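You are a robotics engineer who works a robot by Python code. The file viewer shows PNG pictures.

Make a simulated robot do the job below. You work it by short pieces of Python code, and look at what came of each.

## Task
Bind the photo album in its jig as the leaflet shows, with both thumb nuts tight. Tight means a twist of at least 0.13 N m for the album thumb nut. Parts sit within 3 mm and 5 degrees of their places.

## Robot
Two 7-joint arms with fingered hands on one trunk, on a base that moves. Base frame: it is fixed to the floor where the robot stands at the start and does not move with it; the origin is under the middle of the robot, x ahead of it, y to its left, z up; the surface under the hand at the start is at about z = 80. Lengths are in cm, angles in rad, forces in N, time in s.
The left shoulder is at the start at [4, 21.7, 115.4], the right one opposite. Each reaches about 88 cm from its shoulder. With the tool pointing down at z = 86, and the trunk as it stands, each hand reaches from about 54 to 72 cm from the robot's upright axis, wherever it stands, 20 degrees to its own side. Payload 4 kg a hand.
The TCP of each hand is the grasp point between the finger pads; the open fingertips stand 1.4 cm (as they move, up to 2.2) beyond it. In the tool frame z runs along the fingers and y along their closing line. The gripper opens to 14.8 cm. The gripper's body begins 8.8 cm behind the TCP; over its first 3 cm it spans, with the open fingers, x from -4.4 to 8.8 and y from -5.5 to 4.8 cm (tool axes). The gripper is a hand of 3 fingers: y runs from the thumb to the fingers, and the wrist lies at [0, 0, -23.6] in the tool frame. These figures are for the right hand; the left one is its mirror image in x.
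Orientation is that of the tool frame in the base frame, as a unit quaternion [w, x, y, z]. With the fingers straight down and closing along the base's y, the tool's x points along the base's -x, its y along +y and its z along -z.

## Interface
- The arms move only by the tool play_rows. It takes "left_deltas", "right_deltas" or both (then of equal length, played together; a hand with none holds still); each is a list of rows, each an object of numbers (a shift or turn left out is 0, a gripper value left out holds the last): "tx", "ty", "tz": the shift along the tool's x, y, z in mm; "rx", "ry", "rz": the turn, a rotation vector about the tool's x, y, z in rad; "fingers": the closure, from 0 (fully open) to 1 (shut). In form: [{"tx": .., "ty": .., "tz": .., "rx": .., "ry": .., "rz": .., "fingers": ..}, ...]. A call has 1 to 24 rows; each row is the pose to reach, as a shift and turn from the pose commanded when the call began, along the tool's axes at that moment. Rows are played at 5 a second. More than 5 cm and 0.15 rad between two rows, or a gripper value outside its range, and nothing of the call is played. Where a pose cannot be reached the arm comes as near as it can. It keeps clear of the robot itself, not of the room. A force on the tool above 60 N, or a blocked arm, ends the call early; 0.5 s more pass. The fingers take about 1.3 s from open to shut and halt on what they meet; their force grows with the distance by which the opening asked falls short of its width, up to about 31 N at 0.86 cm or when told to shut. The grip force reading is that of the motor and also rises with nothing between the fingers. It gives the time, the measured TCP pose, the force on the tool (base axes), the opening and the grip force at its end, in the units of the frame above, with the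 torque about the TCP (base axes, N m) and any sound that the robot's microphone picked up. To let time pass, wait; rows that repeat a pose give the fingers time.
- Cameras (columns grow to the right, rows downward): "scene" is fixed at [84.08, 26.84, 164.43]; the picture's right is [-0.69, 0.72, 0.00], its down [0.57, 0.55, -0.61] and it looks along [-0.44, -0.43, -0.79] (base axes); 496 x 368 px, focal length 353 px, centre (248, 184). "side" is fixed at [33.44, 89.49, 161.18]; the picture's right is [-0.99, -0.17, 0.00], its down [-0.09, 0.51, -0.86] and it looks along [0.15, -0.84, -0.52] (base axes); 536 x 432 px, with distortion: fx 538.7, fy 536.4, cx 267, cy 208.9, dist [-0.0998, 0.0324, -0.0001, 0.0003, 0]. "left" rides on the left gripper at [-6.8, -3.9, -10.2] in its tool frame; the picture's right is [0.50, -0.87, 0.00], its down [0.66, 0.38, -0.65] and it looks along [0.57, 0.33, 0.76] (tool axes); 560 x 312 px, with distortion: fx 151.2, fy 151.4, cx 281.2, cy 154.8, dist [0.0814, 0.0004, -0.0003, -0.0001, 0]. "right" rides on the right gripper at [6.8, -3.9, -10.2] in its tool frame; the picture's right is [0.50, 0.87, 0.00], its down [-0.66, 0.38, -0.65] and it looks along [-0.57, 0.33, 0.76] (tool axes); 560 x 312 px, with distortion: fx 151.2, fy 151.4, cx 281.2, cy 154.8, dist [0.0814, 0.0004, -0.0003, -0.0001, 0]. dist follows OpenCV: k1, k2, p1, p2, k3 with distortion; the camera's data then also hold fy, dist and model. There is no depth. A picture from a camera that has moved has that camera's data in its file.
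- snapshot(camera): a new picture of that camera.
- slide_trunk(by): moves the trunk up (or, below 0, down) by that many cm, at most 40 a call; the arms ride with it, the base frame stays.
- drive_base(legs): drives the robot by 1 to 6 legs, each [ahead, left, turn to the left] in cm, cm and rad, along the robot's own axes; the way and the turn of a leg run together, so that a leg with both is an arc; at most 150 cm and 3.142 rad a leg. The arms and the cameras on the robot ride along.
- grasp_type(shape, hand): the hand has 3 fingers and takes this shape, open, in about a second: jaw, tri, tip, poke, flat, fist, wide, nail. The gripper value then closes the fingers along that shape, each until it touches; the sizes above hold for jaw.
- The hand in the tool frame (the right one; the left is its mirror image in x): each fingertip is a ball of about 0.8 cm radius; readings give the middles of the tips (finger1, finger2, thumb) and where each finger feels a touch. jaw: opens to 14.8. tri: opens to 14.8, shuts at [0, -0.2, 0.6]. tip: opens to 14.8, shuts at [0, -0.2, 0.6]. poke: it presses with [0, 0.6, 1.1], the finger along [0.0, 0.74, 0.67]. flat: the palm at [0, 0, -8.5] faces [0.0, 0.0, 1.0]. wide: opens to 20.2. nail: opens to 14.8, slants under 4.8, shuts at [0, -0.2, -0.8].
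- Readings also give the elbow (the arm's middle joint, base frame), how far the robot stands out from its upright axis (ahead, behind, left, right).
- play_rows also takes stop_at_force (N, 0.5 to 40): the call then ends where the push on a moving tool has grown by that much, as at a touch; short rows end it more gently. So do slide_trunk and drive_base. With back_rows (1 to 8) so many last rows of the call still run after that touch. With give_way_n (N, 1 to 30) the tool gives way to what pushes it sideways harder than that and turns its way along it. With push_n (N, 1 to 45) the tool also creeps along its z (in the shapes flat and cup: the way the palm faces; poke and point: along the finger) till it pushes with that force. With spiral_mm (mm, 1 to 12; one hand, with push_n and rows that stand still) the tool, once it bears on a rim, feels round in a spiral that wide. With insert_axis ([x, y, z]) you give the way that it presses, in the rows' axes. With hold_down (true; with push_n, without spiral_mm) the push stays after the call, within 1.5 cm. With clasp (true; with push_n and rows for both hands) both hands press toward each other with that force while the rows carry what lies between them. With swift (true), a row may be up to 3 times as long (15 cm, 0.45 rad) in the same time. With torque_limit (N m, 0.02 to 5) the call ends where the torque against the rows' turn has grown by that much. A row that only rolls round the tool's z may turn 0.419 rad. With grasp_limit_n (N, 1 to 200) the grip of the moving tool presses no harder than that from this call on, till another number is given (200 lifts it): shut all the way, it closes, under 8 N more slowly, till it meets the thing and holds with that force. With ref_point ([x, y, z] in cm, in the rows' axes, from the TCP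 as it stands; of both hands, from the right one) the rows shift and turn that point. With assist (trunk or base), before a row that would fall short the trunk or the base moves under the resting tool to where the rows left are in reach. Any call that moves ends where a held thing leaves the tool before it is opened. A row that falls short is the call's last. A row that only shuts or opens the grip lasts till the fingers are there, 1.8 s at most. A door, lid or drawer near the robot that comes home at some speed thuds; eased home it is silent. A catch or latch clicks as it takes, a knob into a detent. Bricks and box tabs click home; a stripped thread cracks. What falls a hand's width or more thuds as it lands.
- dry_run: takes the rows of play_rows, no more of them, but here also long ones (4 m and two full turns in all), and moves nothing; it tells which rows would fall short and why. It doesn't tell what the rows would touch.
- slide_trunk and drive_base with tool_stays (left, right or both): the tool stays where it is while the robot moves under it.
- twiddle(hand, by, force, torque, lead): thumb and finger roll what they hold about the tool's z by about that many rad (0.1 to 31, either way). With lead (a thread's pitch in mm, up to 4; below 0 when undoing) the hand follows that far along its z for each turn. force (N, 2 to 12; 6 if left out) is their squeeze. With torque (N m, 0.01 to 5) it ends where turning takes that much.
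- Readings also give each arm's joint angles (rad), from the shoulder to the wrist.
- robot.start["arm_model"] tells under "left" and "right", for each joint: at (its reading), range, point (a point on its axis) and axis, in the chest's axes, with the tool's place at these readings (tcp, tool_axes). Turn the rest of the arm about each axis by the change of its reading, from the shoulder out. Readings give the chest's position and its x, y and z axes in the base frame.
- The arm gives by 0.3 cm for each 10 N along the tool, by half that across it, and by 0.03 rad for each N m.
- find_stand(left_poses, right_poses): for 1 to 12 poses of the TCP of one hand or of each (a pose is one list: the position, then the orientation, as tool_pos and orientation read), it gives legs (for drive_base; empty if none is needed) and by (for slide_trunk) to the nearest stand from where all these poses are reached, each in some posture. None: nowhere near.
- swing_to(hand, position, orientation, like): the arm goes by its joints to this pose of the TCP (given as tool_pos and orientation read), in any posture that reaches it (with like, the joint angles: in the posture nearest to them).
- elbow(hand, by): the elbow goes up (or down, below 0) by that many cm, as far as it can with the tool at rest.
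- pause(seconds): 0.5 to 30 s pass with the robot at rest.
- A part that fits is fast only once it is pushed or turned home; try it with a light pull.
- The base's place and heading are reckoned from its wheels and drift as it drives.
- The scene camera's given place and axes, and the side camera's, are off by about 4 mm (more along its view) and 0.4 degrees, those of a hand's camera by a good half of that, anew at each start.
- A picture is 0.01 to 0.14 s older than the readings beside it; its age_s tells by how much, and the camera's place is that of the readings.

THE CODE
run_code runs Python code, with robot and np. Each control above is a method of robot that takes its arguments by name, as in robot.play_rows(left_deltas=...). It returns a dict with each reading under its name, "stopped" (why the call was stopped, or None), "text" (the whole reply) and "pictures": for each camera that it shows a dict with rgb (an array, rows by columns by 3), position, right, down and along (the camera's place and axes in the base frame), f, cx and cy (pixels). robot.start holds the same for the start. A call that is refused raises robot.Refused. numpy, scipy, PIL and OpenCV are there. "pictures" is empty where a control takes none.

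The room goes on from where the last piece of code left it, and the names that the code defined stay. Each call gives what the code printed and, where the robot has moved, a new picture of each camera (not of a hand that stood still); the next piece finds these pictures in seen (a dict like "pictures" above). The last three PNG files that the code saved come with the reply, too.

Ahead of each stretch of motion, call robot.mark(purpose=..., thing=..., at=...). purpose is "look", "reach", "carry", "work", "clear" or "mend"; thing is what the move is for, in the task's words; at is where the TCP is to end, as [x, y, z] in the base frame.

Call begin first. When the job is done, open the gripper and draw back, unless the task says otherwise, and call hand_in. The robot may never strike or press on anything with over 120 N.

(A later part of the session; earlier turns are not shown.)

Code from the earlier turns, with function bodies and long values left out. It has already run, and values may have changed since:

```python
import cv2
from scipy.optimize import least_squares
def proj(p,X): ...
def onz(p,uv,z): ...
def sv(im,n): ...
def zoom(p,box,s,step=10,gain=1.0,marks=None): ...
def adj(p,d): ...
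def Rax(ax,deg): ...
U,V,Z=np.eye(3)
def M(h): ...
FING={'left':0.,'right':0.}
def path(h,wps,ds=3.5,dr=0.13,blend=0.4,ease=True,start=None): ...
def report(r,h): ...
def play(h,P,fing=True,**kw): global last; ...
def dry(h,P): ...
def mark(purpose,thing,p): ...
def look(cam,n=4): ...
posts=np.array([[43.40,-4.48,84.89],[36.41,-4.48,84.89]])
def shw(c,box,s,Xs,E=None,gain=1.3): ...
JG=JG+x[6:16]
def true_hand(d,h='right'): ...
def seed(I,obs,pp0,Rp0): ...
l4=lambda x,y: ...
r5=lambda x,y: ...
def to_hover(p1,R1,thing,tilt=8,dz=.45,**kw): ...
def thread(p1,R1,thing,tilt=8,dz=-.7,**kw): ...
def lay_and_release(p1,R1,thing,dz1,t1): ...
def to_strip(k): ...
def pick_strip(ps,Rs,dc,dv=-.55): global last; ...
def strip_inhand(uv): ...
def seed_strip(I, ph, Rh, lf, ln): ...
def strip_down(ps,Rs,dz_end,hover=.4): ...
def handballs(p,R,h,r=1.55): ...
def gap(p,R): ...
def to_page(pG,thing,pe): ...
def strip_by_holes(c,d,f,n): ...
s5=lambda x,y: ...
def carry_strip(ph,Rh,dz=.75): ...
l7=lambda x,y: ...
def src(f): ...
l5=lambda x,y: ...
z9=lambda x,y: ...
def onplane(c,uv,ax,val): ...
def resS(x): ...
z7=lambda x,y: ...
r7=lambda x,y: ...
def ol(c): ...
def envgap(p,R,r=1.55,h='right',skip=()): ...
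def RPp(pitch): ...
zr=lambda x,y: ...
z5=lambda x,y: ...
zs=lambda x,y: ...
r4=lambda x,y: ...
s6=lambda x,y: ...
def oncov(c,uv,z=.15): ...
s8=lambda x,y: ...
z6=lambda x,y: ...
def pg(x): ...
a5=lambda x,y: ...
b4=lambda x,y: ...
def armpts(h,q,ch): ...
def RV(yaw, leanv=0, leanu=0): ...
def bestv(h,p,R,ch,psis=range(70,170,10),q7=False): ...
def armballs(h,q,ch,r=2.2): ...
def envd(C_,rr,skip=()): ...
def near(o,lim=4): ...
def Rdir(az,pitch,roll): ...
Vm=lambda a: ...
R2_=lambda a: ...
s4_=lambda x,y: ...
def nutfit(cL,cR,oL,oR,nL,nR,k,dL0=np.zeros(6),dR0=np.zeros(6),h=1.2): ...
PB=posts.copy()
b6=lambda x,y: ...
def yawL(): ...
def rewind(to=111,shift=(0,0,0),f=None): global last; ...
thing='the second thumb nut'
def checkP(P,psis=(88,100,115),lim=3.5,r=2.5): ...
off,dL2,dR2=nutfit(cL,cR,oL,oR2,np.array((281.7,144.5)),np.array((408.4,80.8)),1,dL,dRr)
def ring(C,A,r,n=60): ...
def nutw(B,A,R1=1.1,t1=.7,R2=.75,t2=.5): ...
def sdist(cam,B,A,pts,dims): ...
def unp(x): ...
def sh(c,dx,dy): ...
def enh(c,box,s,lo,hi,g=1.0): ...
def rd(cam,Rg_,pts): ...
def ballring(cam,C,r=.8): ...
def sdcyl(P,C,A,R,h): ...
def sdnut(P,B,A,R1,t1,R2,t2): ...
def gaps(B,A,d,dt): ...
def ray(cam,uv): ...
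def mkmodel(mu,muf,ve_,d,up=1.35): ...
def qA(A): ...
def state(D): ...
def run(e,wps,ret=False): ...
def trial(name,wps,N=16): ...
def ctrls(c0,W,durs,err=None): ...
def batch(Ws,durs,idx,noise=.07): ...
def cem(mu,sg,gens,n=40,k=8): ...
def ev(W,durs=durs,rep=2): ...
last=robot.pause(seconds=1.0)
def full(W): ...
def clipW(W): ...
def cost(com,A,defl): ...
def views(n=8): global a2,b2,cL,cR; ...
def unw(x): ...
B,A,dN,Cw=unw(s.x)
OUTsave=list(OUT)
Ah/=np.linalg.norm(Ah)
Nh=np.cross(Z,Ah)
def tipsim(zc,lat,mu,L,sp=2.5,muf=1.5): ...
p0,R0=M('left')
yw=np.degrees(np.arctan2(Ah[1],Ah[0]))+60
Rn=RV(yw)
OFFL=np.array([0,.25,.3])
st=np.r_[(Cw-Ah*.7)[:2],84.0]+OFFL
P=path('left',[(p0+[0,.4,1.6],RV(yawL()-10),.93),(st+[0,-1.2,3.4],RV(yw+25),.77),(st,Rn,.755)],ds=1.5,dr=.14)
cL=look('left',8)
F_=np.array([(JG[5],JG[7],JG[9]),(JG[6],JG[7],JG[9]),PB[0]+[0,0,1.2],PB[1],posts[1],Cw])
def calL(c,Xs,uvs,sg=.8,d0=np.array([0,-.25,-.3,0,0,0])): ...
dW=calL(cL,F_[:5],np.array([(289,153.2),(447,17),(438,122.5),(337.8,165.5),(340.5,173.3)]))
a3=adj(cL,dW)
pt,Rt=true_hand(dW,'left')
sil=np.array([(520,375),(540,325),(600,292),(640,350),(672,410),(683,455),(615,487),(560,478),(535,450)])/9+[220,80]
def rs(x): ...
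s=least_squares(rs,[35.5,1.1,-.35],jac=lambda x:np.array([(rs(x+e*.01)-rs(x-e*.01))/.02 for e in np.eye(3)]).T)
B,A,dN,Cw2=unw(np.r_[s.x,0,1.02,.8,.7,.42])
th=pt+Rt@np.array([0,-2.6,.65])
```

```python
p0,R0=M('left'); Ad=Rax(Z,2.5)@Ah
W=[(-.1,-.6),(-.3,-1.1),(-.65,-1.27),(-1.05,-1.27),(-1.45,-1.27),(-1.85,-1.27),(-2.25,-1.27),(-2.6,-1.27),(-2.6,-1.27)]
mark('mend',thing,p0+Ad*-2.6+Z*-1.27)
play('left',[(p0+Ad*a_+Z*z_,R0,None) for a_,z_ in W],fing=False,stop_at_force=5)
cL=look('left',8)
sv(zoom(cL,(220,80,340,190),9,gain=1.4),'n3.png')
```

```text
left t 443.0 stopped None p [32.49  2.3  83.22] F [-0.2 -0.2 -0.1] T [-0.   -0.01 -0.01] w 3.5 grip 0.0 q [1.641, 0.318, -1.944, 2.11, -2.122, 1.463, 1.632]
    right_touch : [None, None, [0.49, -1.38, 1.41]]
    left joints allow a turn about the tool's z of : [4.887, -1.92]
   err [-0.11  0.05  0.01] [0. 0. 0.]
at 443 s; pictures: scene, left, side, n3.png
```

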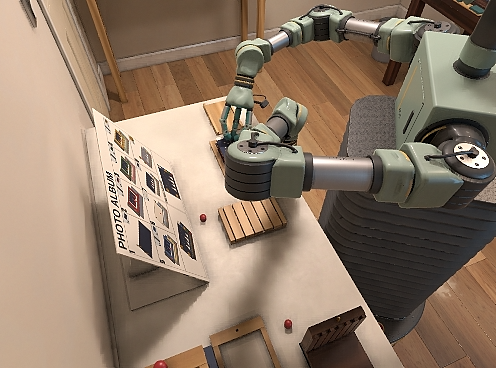

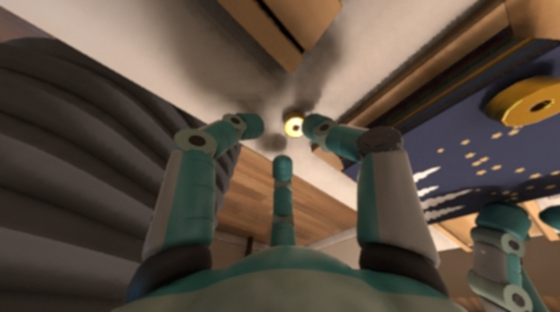

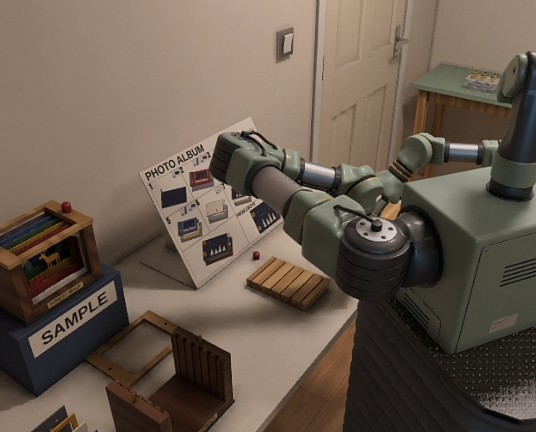

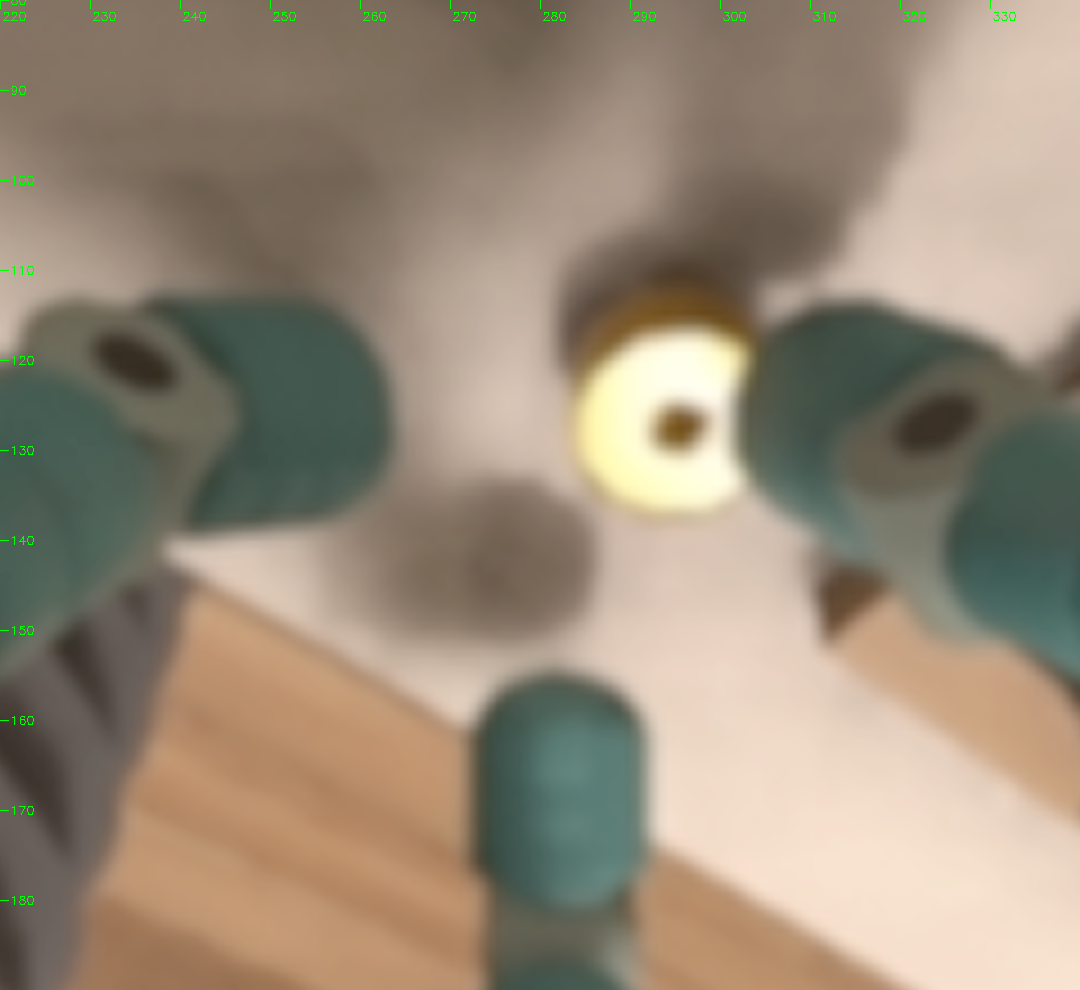

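```python
a3=adj(cL,dW); pt,Rt=true_hand(dW,'left'); Xn=onz(a3,(295.6,127.6),81.22); print(Xn.round(2),pt.round(2))
p0,R0=M('left'); d=Xn-pt; d[2]=0; print(d.round(2))
tg=np.r_[(p0+d)[:2],81.7]
mark('mend',thing,tg)
P=[(p0+d*.55+[0,0,-.05],R0,.755),(p0+d+[0,0,-.3],R0,.755),(p0+d+[0,0,-.75],R0,.755),(p0+d+[0,0,-1.1],R0,.755),(p0+d+[0,0,-1.1],R0,.755)]
play('left',P,fing=False,stop_at_force=3)
cL=look('left',8); a3=adj(cL,dW); pt,Rt=true_hand(dW,'left')
sv(shw(a3,(240,100,330,190),10,[ring(np.r_[pt[:2],81.22],Z,1.02),ring(np.r_[pt[:2],81.22],Z,.25,16)],gain=1.3),'n3.png')
```

```text
[33.76  1.84 81.22] [32.39  2.38 83.03]
[ 1.37 -0.54  0.  ]
left t 444.5 stopped None p [33.93  1.84 82.12] F [-0.1  0.   0.6] T [ 0.03 -0.01 -0.01] w 3.5 grip 0.0 q [1.623, 0.326, -1.958, 2.056, -2.121, 1.443, 1.58]
    right_touch : [None, None, [0.51, -1.52, 1.39]]
    left joints allow a turn about the tool's z of : [4.712, -2.094]
   err [0.06 0.08 0.  ] [0. 0. 0.]
at 444 s; pictures: scene, left, side, n3.png
```

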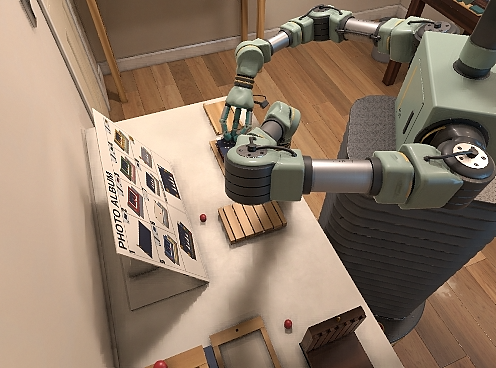

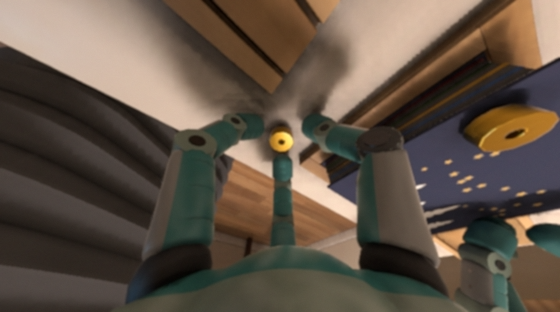

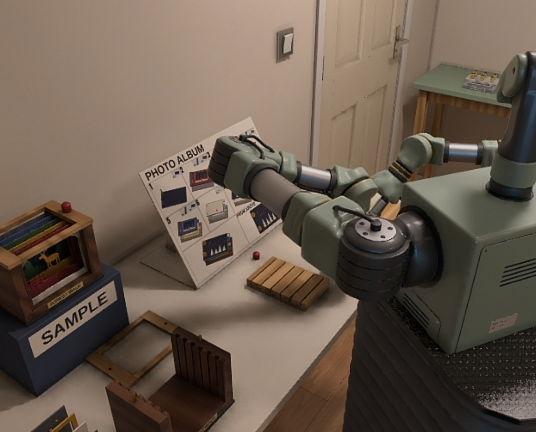

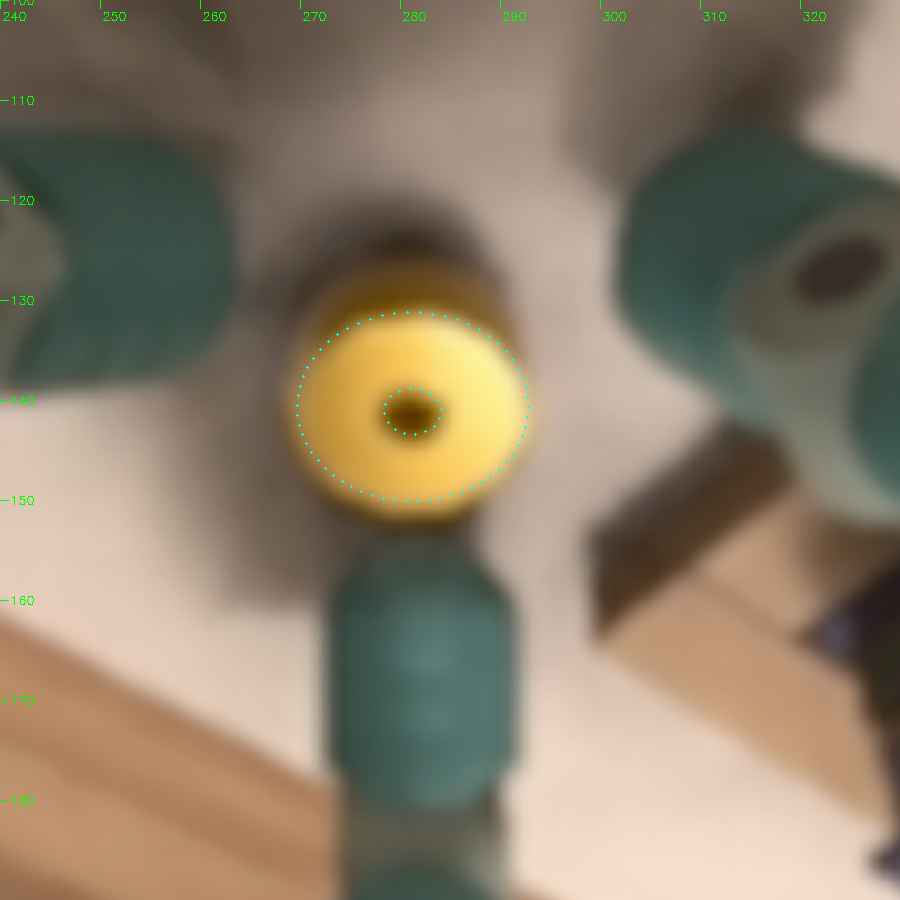

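```python
p0,R0=M('left')
play('left',[(p0+[0,0,-.18],R0,.78),(p0+[0,0,-.33],R0,.8)],stop_at_force=3)
last=robot.play_rows(left_deltas=[{}]*4,push_n=3); report(last,'left'); print(last['left_fingertips'])
last=robot.play_rows(left_deltas=[{'fingers':1.0},{'fingers':1.0},{'fingers':1.0}],push_n=3,grasp_limit_n=7); FING['left']=1.0; report(last,'left'); print(last['left_fingertips'])
cL=look('left',8)
sv(zoom(cL,(250,110,315,175),14,gain=1.3),'n3.png')
```

```text
left t 445.3 stopped None p [33.88  1.72 81.67] F [-0.2  0.2  0.6] T [-0.01 -0.03 -0.01] w 2.94 grip 0.0 q [1.616, 0.325, -1.962, 2.053, -2.128, 1.44, 1.581]
    right_touch : [None, None, [0.55, -1.39, 1.51]]
    left joints allow a turn about the tool's z of : [4.712, -2.094]
   err [-0.05 -0.12 -0.12] [0. 0. 0.]
left t 446.3 stopped None p [33.9   1.86 81.57] F [-0.3  0.5  4.7] T [ 0.05  0.02 -0.01] w 2.98 grip 0.1 q [1.611, 0.325, -1.963, 2.051, -2.133, 1.438, 1.583]
    left_mean force : [0.01, 0.2, 1.48]
    left_touch : [[-1.92, 0.99, 1.49], [1.92, 0.99, 1.42], None]
    right_mean force : [-0.53, -0.19, 2.06]
    right_touch : [None, None, [0.56, -1.42, 1.4]]
    left joints allow a turn about the tool's z of : [4.712, -2.094]
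[[-1.91, 1.15, 0.55], [1.98, 1.12, 0.65], [0.02, -2.33, 0.56]]
left t 447.9 stopped None p [33.93  1.85 81.53] F [-0.3  0.2  0.8] T [-0.01 -0.03  0.  ] w 1.98 grip 7.0 q [1.611, 0.325, -1.965, 2.049, -2.133, 1.438, 1.583]
    left_mean force : [-0.14, -0.26, 1.76]
    left_touch : [[-0.95, 0.41, 0.68], [0.94, 0.43, 0.65], [-0.03, -0.99, 0.46]]
    right_mean force : [0.0, 0.13, 2.09]
    right_touch : [None, None, [0.46, -1.52, 1.51]]
    left joints allow a turn about the tool's z of : [4.712, -2.094]
[[-1.4, 0.77, 0.51], [1.38, 0.79, 0.5], [-0.05, -1.6, 0.41]]
at 448 s; pictures: scene, left, side, n3.png
```

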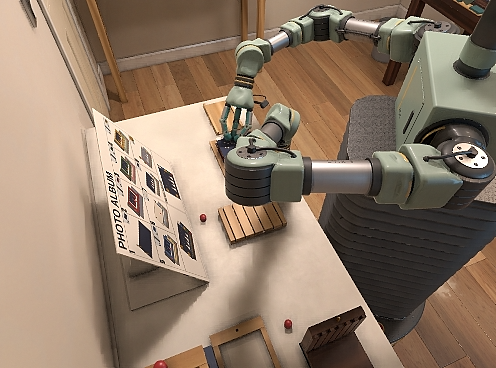

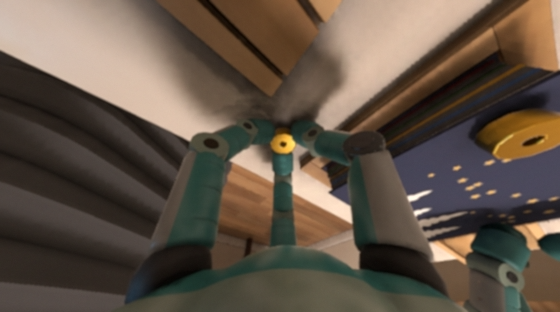

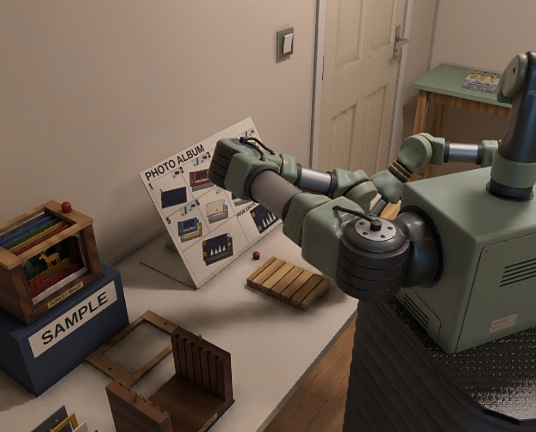

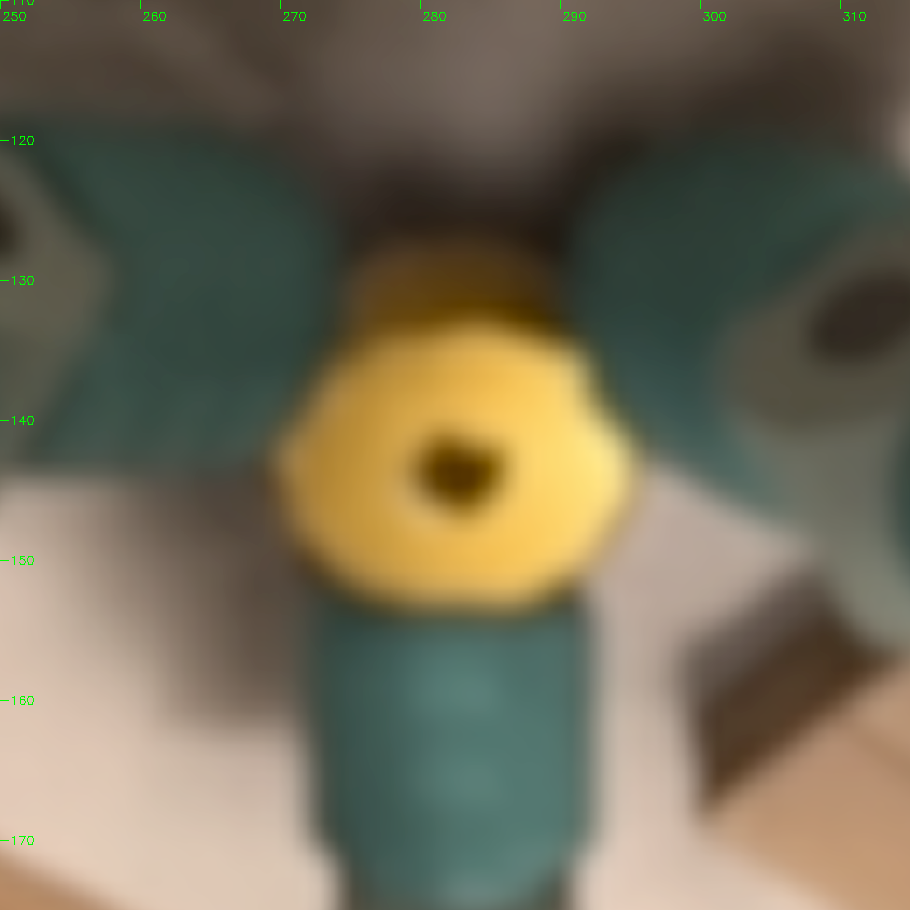

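```python
p0,R0=M('left'); tg=np.array([36.5,-4.25,89.0]); Rn=RV(120)
mark('carry',thing,[36.5,-4.2,86.0])
play('left',[(p0+[0,0,.4],R0,None),(p0+[0,0,1.1],R0,None),(p0+[0,0,1.9],R0,None)]+path('left',[(p0+[.3,0,6.8],RV(62),1.0),(tg+[0,.8,.5],RV(110),1.0),(tg,Rn,1.0)],ds=1.4,dr=.14,start=(p0+[0,0,1.9],R0,1.0)),fing=False,stop_at_force=6)
print(last['left_fingertips'])
cL=look('left',8); cR=look('right',8)
sv(np.hstack([zoom(cL,(250,100,315,165),10,gain=1.3),zoom(cR,(385,45,450,110),10,gain=1.4)]),'n2.png')
sv(shw(cL,(230,40,390,150),7,[F_[:2]]),'n3.png')
```

```text
left t 453.9 stopped None p [36.45 -4.24 88.75] F [-0.7  0.5 -1.1] T [-0.01  0.    0.  ] w 1.79 grip 6.8 q [1.607, 0.271, -1.698, 1.831, -2.112, 1.745, 2.665]
    left_touch : [[-0.96, 0.3, 0.44], [1.08, 0.34, 0.45], [-0.01, -1.1, 0.47]]
    right_touch : [None, None, [0.55, -1.4, 1.45]]
    left joints allow a turn about the tool's z of : [5.76, -0.873]
   err [-0.05  0.01 -0.25] [ 0.1  -0.23 -0.35]
[[-1.31, 0.62, 0.49], [1.29, 0.77, 0.55], [-0.05, -1.6, 0.41]]
at 454 s; pictures: scene, left, side, n2.png, n3.png
```

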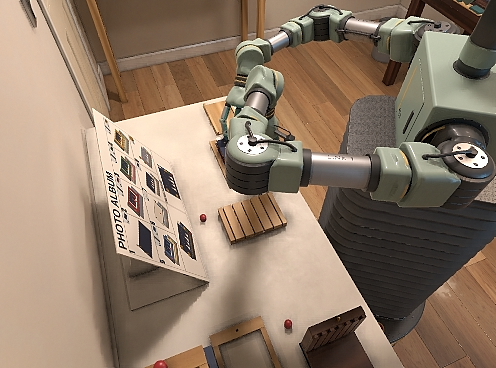

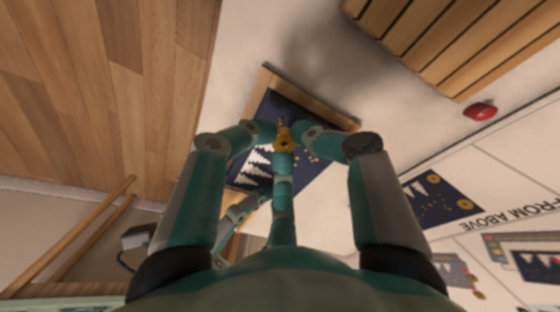

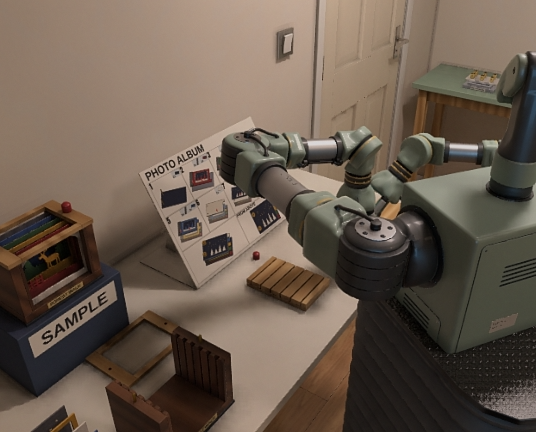

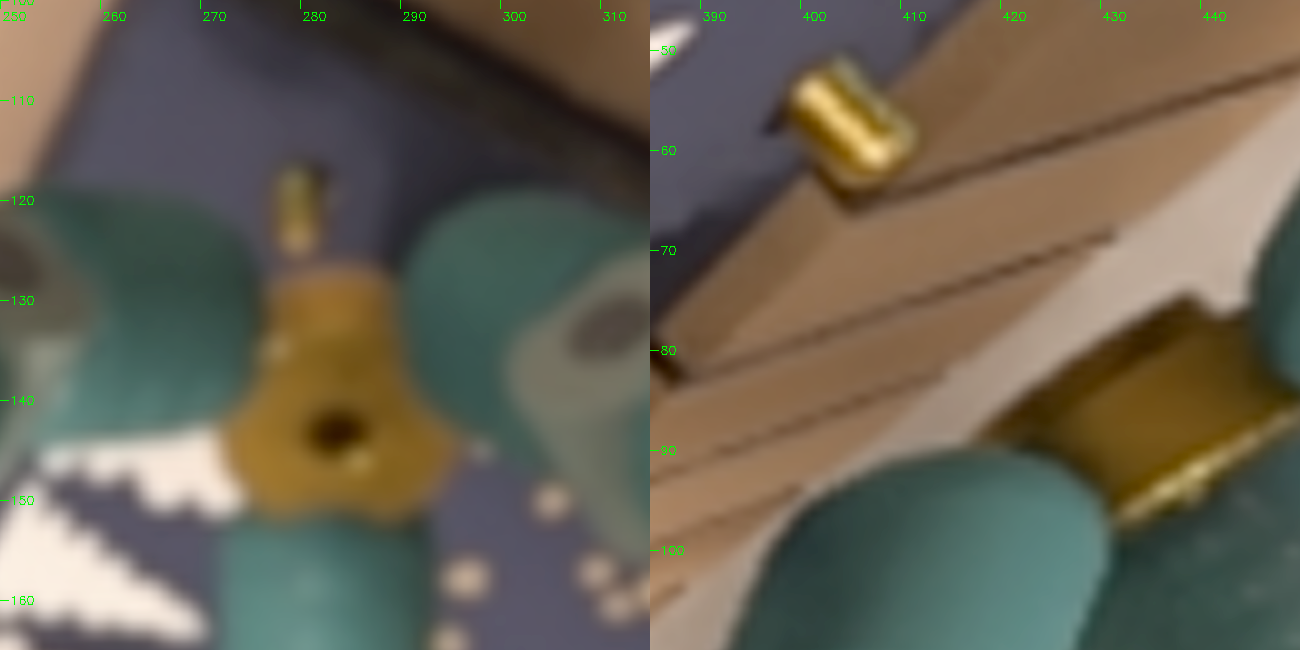

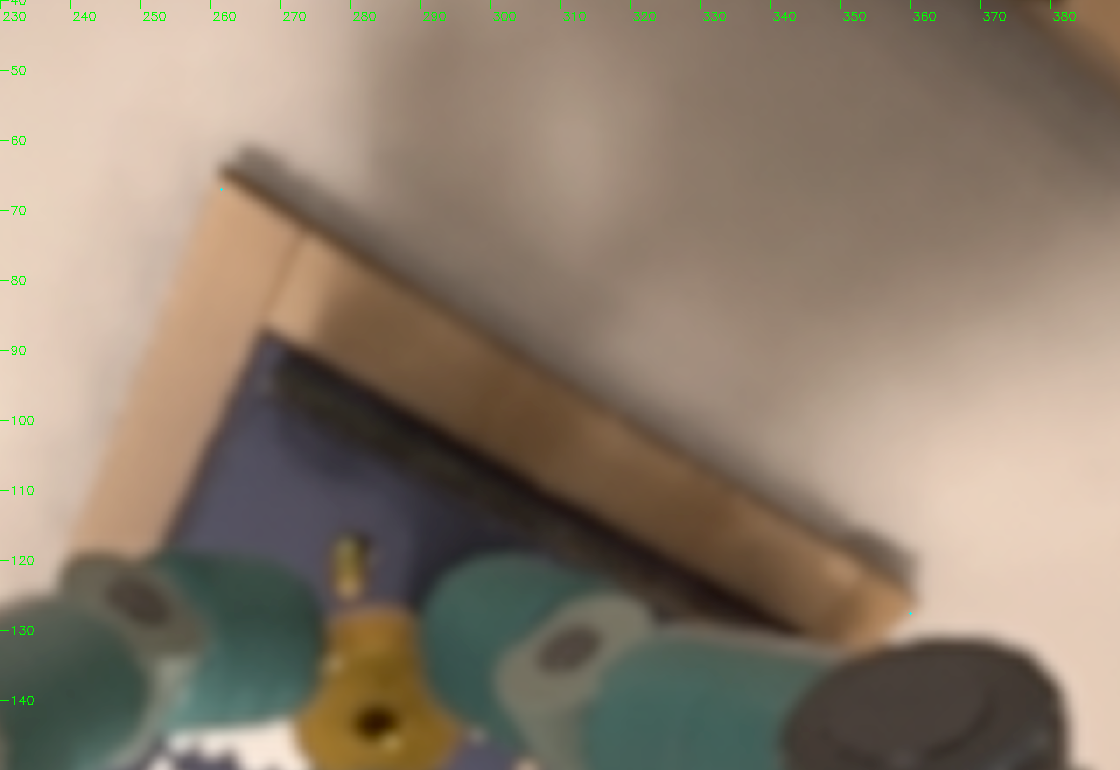

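```python
oL=[(posts[1],np.array((279.7,123.6)),.4),(PB[1],np.array((279.7,118.8)),.4),(F_[0],np.array((261.6,64.6)),.8),(F_[1],np.array((360.8,126.0)),.8)]
oR3=[(PB[1],np.array((401.2,54.2)),.4),(posts[1],np.array((408.5,62.0)),.4),(PB[0],np.array((349.5-.7,112-.5)),.8),(posts[0],np.array((353.5-.7,117-.5)),.8)]
off,dL4,dR4=nutfit(cL,cR,oL,oR3,np.array((283.4,143.1)),np.array((428.4,82.0)),1,np.r_[0,-.2,-.2,dL2[3:]],dR2)
a4,b4=adj(cL,dL4),adj(cR,dR4); Wn=nutw(posts[1]+off,Z,1.04,.8,.7,.42)+[ring(PB[1],Z,.25,20),ring(posts[1],Z,.25,20)]
sv(np.hstack([shw(a4,(260,110,305,160),14,Wn,gain=1.4),shw(b4,(392,48,455,105),12,Wn,gain=1.5)[:684].repeat(1,0) if False else cv2.copyMakeBorder(shw(b4,(392,48,455,105),12,Wn,gain=1.5),0,16,0,0,0)]),'n2.png')
```

```text
res [ 0.5  0.   0.3  0.7 -0.8 -0.1  0.2  0.  -0.7  0.   0.6 -0.4 -0.1 -0.7  0.4  0.2 -0.3 -0.4 -0.1  0.4]
dL [-0.   -0.28 -0.19] [ 0.22 -0.47 -0.09] dR [ 0.24 -0.15 -0.13] [-0.08  0.03  0.41] h 1.24
nut bottom - tip [0.17 0.24 2.26] sd [0.03 0.05 0.06]
nut top in tool [-0.07 -0.25  0.18] hand tilt [0.7 0.3]
at 454 s; pictures: n2.png
```

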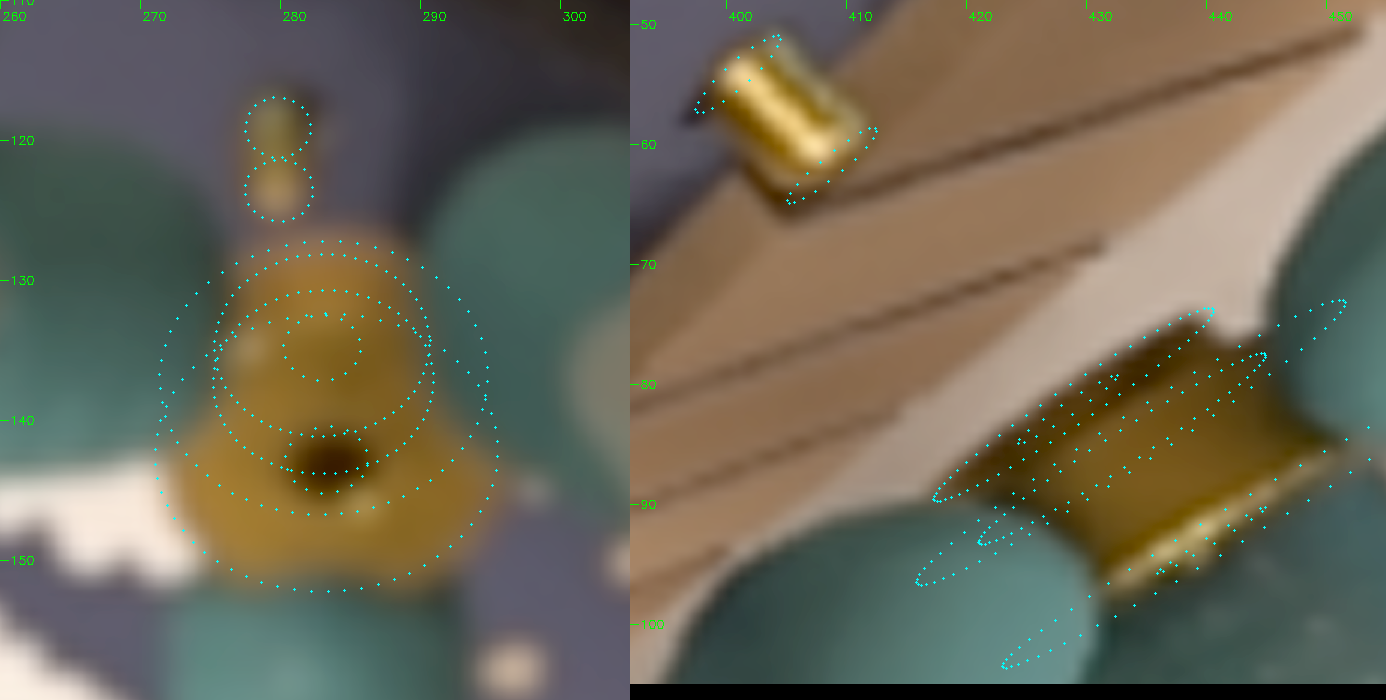

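```python
p0,R0=M('left'); pA=p0.copy(); offA=off.copy(); tg=p0-off+[0,0,.3]
play('left',[(p0+(tg-p0)*[.6,.6,.35],R0,None),(p0+(tg-p0)*[1,1,.8],R0,None),(tg,R0,None)],fing=False)
print('by odometry',(offA+M('left')[0]-pA).round(2),last['left_fingertips'])
cL=look('left',8); cR=look('right',8); b4=adj(cR,dR4)
Wn=nutw(posts[1]+offA+M('left')[0]-pA,Z,1.04,.8,.7,.42)[:2]+[ring(PB[1],Z,.25,20),ring(posts[1],Z,.25,20)]
sv(np.hstack([zoom(cL,(250,55,305,160),7,gain=1.3),shw(b4,(390,42,440,91),15,Wn,gain=1.6)]),'n2.png')
```

```text
left t 454.8 stopped None p [36.22 -4.55 87.  ] F [ 0.1 -0.2  0.1] T [-0.02 -0.02  0.  ] w 1.78 grip 6.9 q [1.576, 0.257, -1.714, 1.817, -2.138, 1.724, 2.677]
    left_touch : [[-0.99, 0.31, 0.5], [0.97, 0.26, 0.48], [0.03, -1.06, 0.53]]
    right_touch : [None, None, [0.52, -1.33, 1.49]]
    left joints allow a turn about the tool's z of : [5.76, -0.873]
   err [-0.06 -0.07  0.21] [0. 0. 0.]
by odometry [-0.06 -0.07  0.51] [[-1.31, 0.62, 0.49], [1.33, 0.59, 0.47], [-0.05, -1.6, 0.41]]
at 455 s; pictures: scene, left, side, n2.png
```

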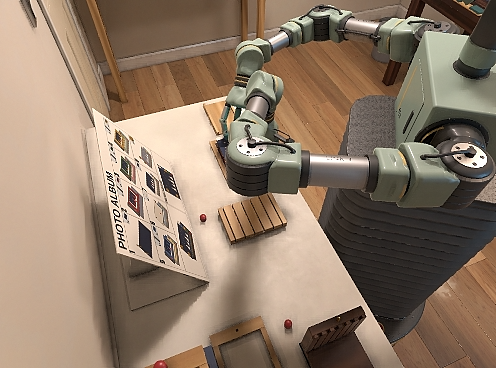

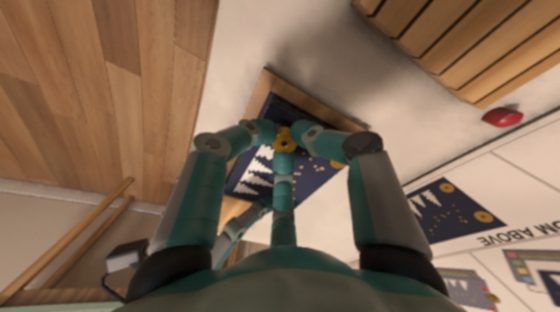

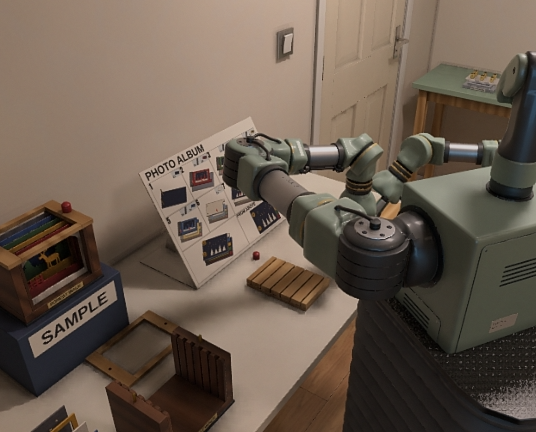

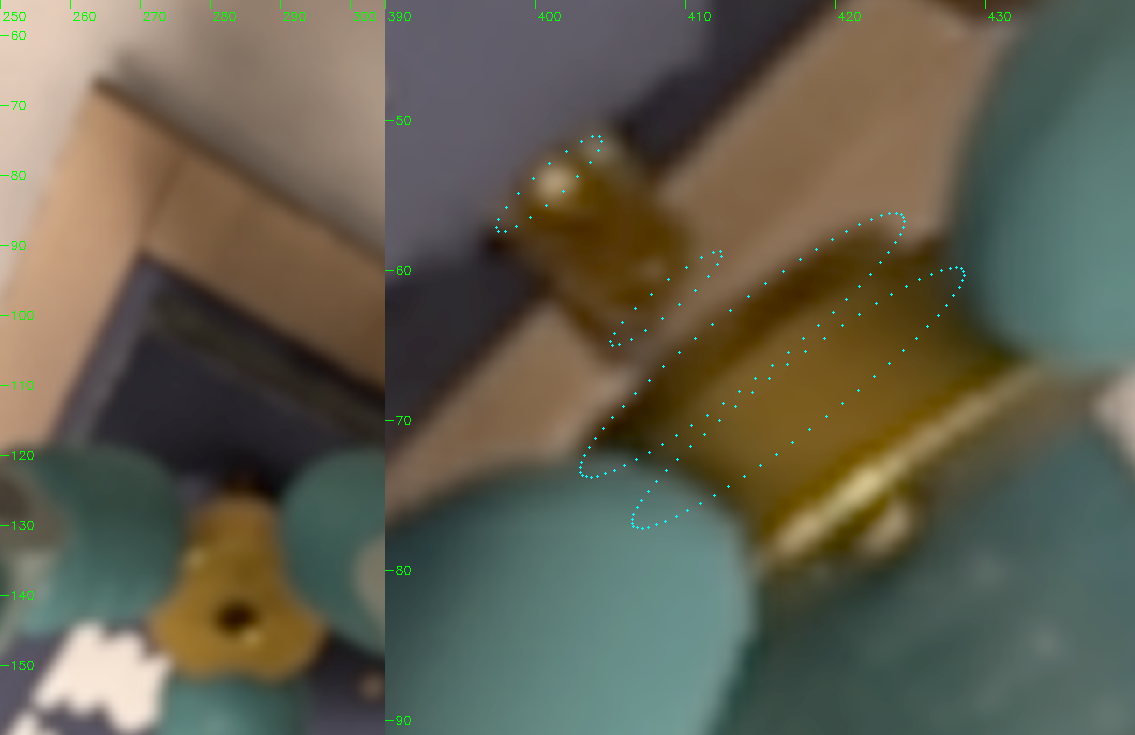

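```python
p0,R0=M('left')
play('left',[(p0+[.04,.06,-.2],R0,None),(p0+[.05,.07,-.4],R0,None)],fing=False)
last=robot.play_rows(left_deltas=[{}]*5,push_n=3); report(last,'left')
print('by odometry',(offA+M('left')[0]-pA).round(2),last['left_fingertips'])
cL=look('left',8); cR=look('right',8); b4=adj(cR,dR4)
Wn=nutw(posts[1]+offA+M('left')[0]-pA,Z,1.04,.8,.7,.42)[:2]+[ring(PB[1],Z,.25,20),ring(posts[1],Z,.25,20)]
sv(np.hstack([zoom(cL,(250,55,305,160),7,gain=1.3),shw(b4,(385,37,435,86),15,Wn,gain=1.6)]),'n2.png')
```

```text
left t 455.8 stopped None p [36.26 -4.63 86.58] F [-0.4  0.1 -0.3] T [-0.02 -0.01  0.01] w 1.7 grip 7.2 q [1.567, 0.257, -1.717, 1.812, -2.143, 1.719, 2.677]
    left_touch : [[-1.01, 0.27, 0.57], [1.03, 0.28, 0.42], [0.04, -1.04, 0.51]]
    right_touch : [None, None, [0.5, -1.4, 1.47]]
    left joints allow a turn about the tool's z of : [5.76, -0.873]
   err [-0.   -0.15 -0.02] [ 0.    0.   -0.15]
left t 457.0 stopped None p [36.29 -4.61 86.67] F [1.3 0.1 3.3] T [ 0.04 -0.04  0.  ] w 1.36 grip 7.0 q [1.569, 0.255, -1.717, 1.812, -2.143, 1.721, 2.676]
    left_mean force : [0.73, 0.09, 3.56]
    left_touch : [[-1.11, 0.18, 1.3], [0.93, 0.33, 1.21], [-0.25, -1.21, 0.97]]
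    right_mean force : [-0.26, -0.54, 1.24]
    right_touch : [None, None, [0.49, -1.47, 1.5]]
    left joints allow a turn about the tool's z of : [5.76, -0.873]
by odometry [ 0.01 -0.13  0.18] [[-1.13, 0.61, 0.5], [1.0, 0.4, 0.41], [-0.02, -1.14, 0.4]]
at 457 s; pictures: scene, left, side, n2.png
```

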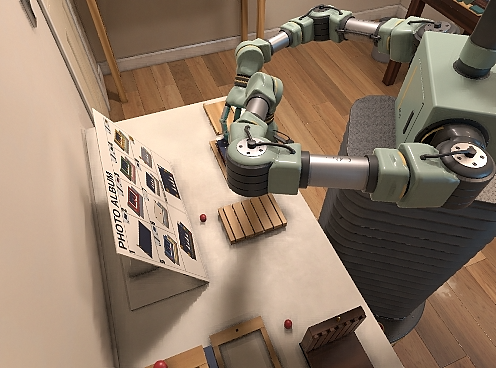

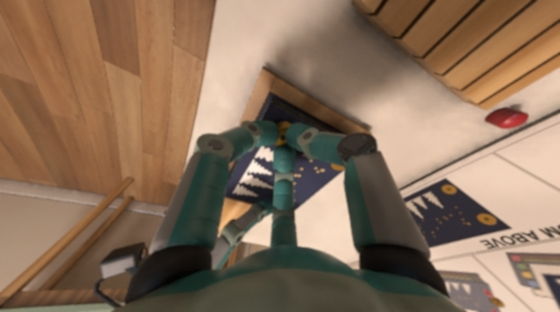

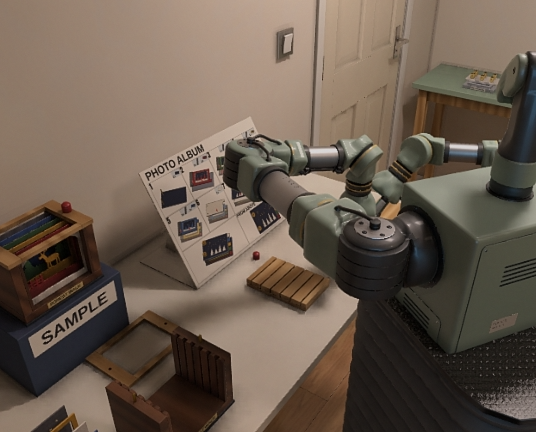

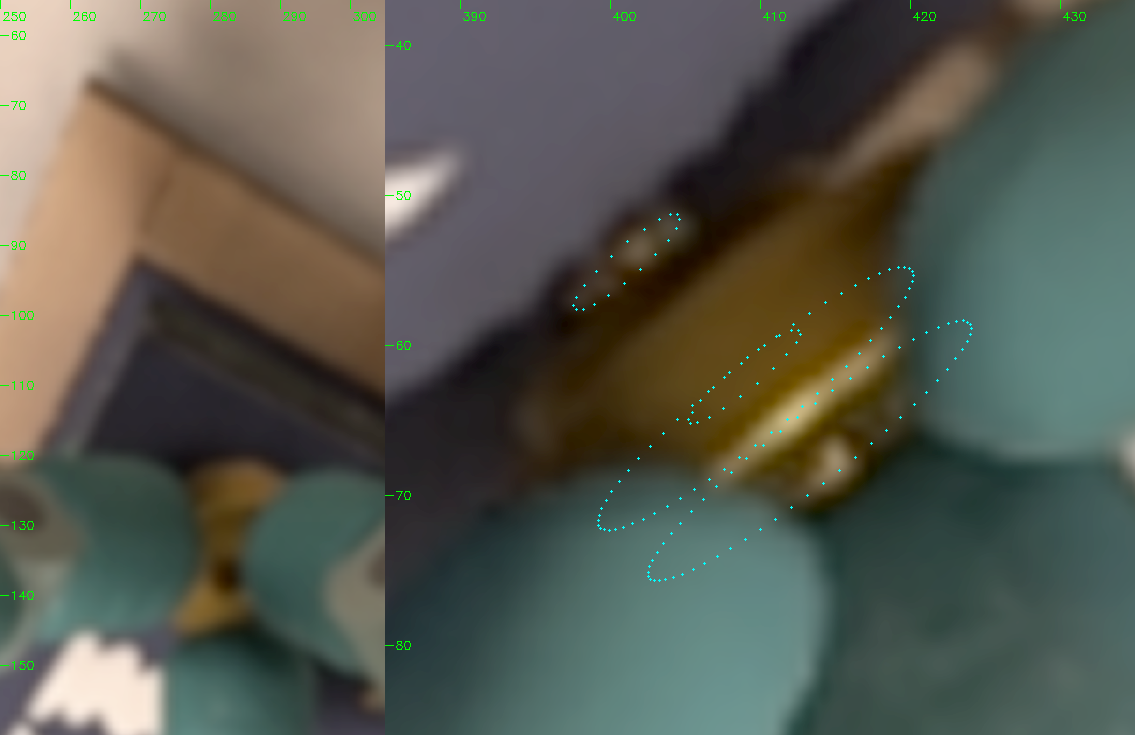

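```python
a4=adj(cL,dL4)
Wn=nutw(PB[1]+[0,0,.35],Z,1.04,.8,.7,.42)
sv(np.hstack([shw(a4,(262,110,305,159),15,Wn,gain=1.5),shw(b4,(385,37,435,86),15,Wn,gain=1.9)]),'n2.png')
pt,Rt=true_hand(dL4,'left'); print(pt.round(2),(pt-posts[1]).round(2),yawL())
```

```text
[36.36 -4.86 86.49] [-0.06 -0.38  1.6 ] 119.49027919533786
at 457 s; pictures: n2.png
```

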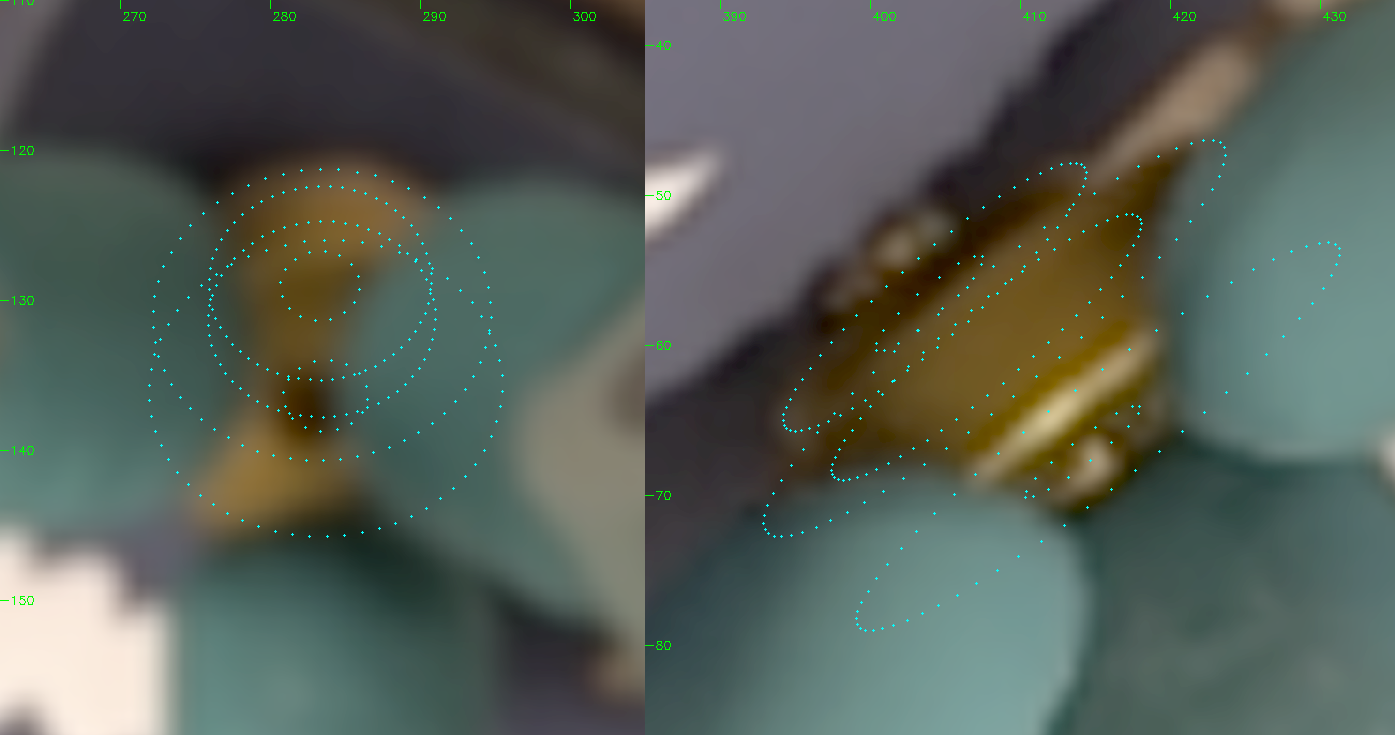

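```python
p0,R0=M('left'); AX=np.array([36.27,-4.48]); tg=np.r_[AX,85.78]
mark('work',thing,tg)
play('left',[(p0+[0,0,.03],R0,.8),(p0+(tg-p0)*[1,1,.35],R0,.8),(p0+(tg-p0)*[1,1,.75],R0,.8),(tg,R0,.8)],stop_at_force=5)
cL=look('left',4); cR=look('right',4)
sv(np.hstack([zoom(cL,(250,110,315,175),10,gain=1.4),zoom(cR,(380,30,445,95),10,gain=1.7)]),'n2.png'); print(last['left_fingertips'])
```

```text
left t 458.9 stopped None p [36.14 -4.46 85.7 ] F [ 0.1 -0.3  0.6] T [ 0.   -0.01 -0.02] w 2.94 grip 0.0 q [1.552, 0.258, -1.726, 1.815, -2.159, 1.709, 2.686]
    left_touch : [None, [1.74, 1.22, 1.56], None]
    right_touch : [None, None, [0.48, -1.37, 1.49]]
    left joints allow a turn about the tool's z of : [5.76, -0.698]
   err [-0.13  0.02 -0.08] [0.01 0.23 0.  ]
[[-1.87, 1.07, 0.61], [1.9, 1.13, 0.68], [0.0, -2.31, 0.63]]
at 459 s; pictures: scene, left, side, n2.png
```

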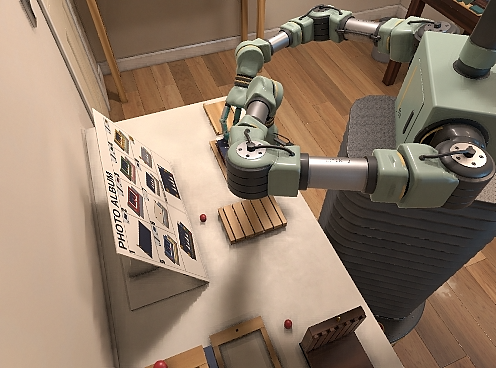

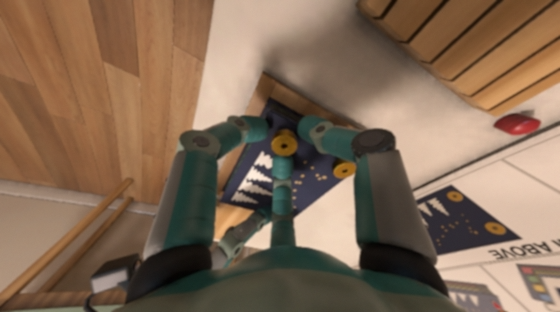

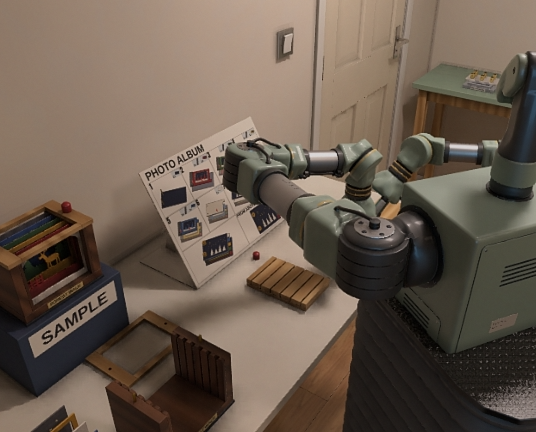

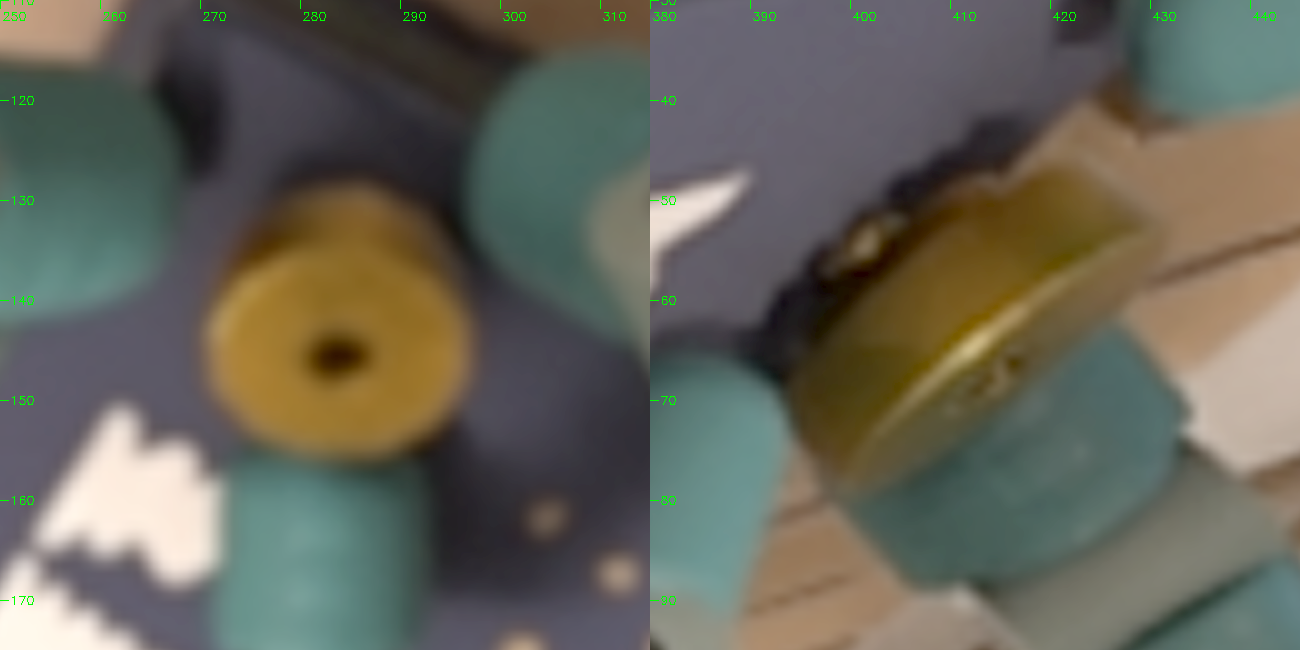

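```python
def stroke(tot,gl=9,step=.41,tl=.15,push=2.5,shift=None):
    global last
    r0={'fingers':1.0}
    if shift is not None:
        t=M('left')[1].T@np.array(shift,float)*10; r0.update(tx=float(t[0]),ty=float(t[1]),tz=float(t[2]))
    last=robot.play_rows(left_deltas=[r0],grasp_limit_n=gl); FING['left']=1.0; report(last,'left')
    n=int(np.ceil(tot/step)); kw=dict(torque_limit=tl)
    if push: kw['push_n']=push
    last=robot.play_rows(left_deltas=[{'rz':float(tot*k/n)} for k in range(1,n+1)],**kw); report(last,'left')
stroke(5.35,shift=[.08,0,0])
cR=look('right',6); cL=look('left',4); b4=adj(cR,dR4)
sv(np.hstack([zoom(cL,(250,110,315,175),10,gain=1.4),shw(b4,(380,30,445,95),10,nutw(PB[1]+[0,0,.35],Z,1.04,.8,.7,.42)[3:],gain=1.7)]),'n2.png')
```

```text
left t 460.0 stopped None p [36.14 -4.39 85.61] F [-0.1  2.2  1.5] T [ 0.03 -0.03  0.01] w 1.62 grip 8.8 q [1.552, 0.258, -1.726, 1.812, -2.157, 1.71, 2.683]
    left_touch : [[-0.92, 0.5, 0.48], [0.96, 0.42, 0.61], [-0.04, -1.19, 0.75]]
    right_touch : [None, None, [0.53, -1.41, 1.54]]
    left joints allow a turn about the tool's z of : [5.76, -0.698]
left t 463.9 stopped None p [36.34 -4.42 85.63] F [ 1.4 -0.2  3.3] T [0.05 0.07 0.07] w 1.44 grip 9.0 q [1.857, 0.147, -2.138, 1.808, -1.712, 1.182, -2.503]
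    left_touch : [[-0.83, 0.56, 0.4], [0.8, 0.62, 0.4], [-0.09, -1.11, 0.82]]
    right_touch : [None, None, [0.53, -1.39, 1.5]]
    left joints allow a turn about the tool's z of : [0.349, -6.109]
at 464 s; pictures: scene, left, side, n2.png
```

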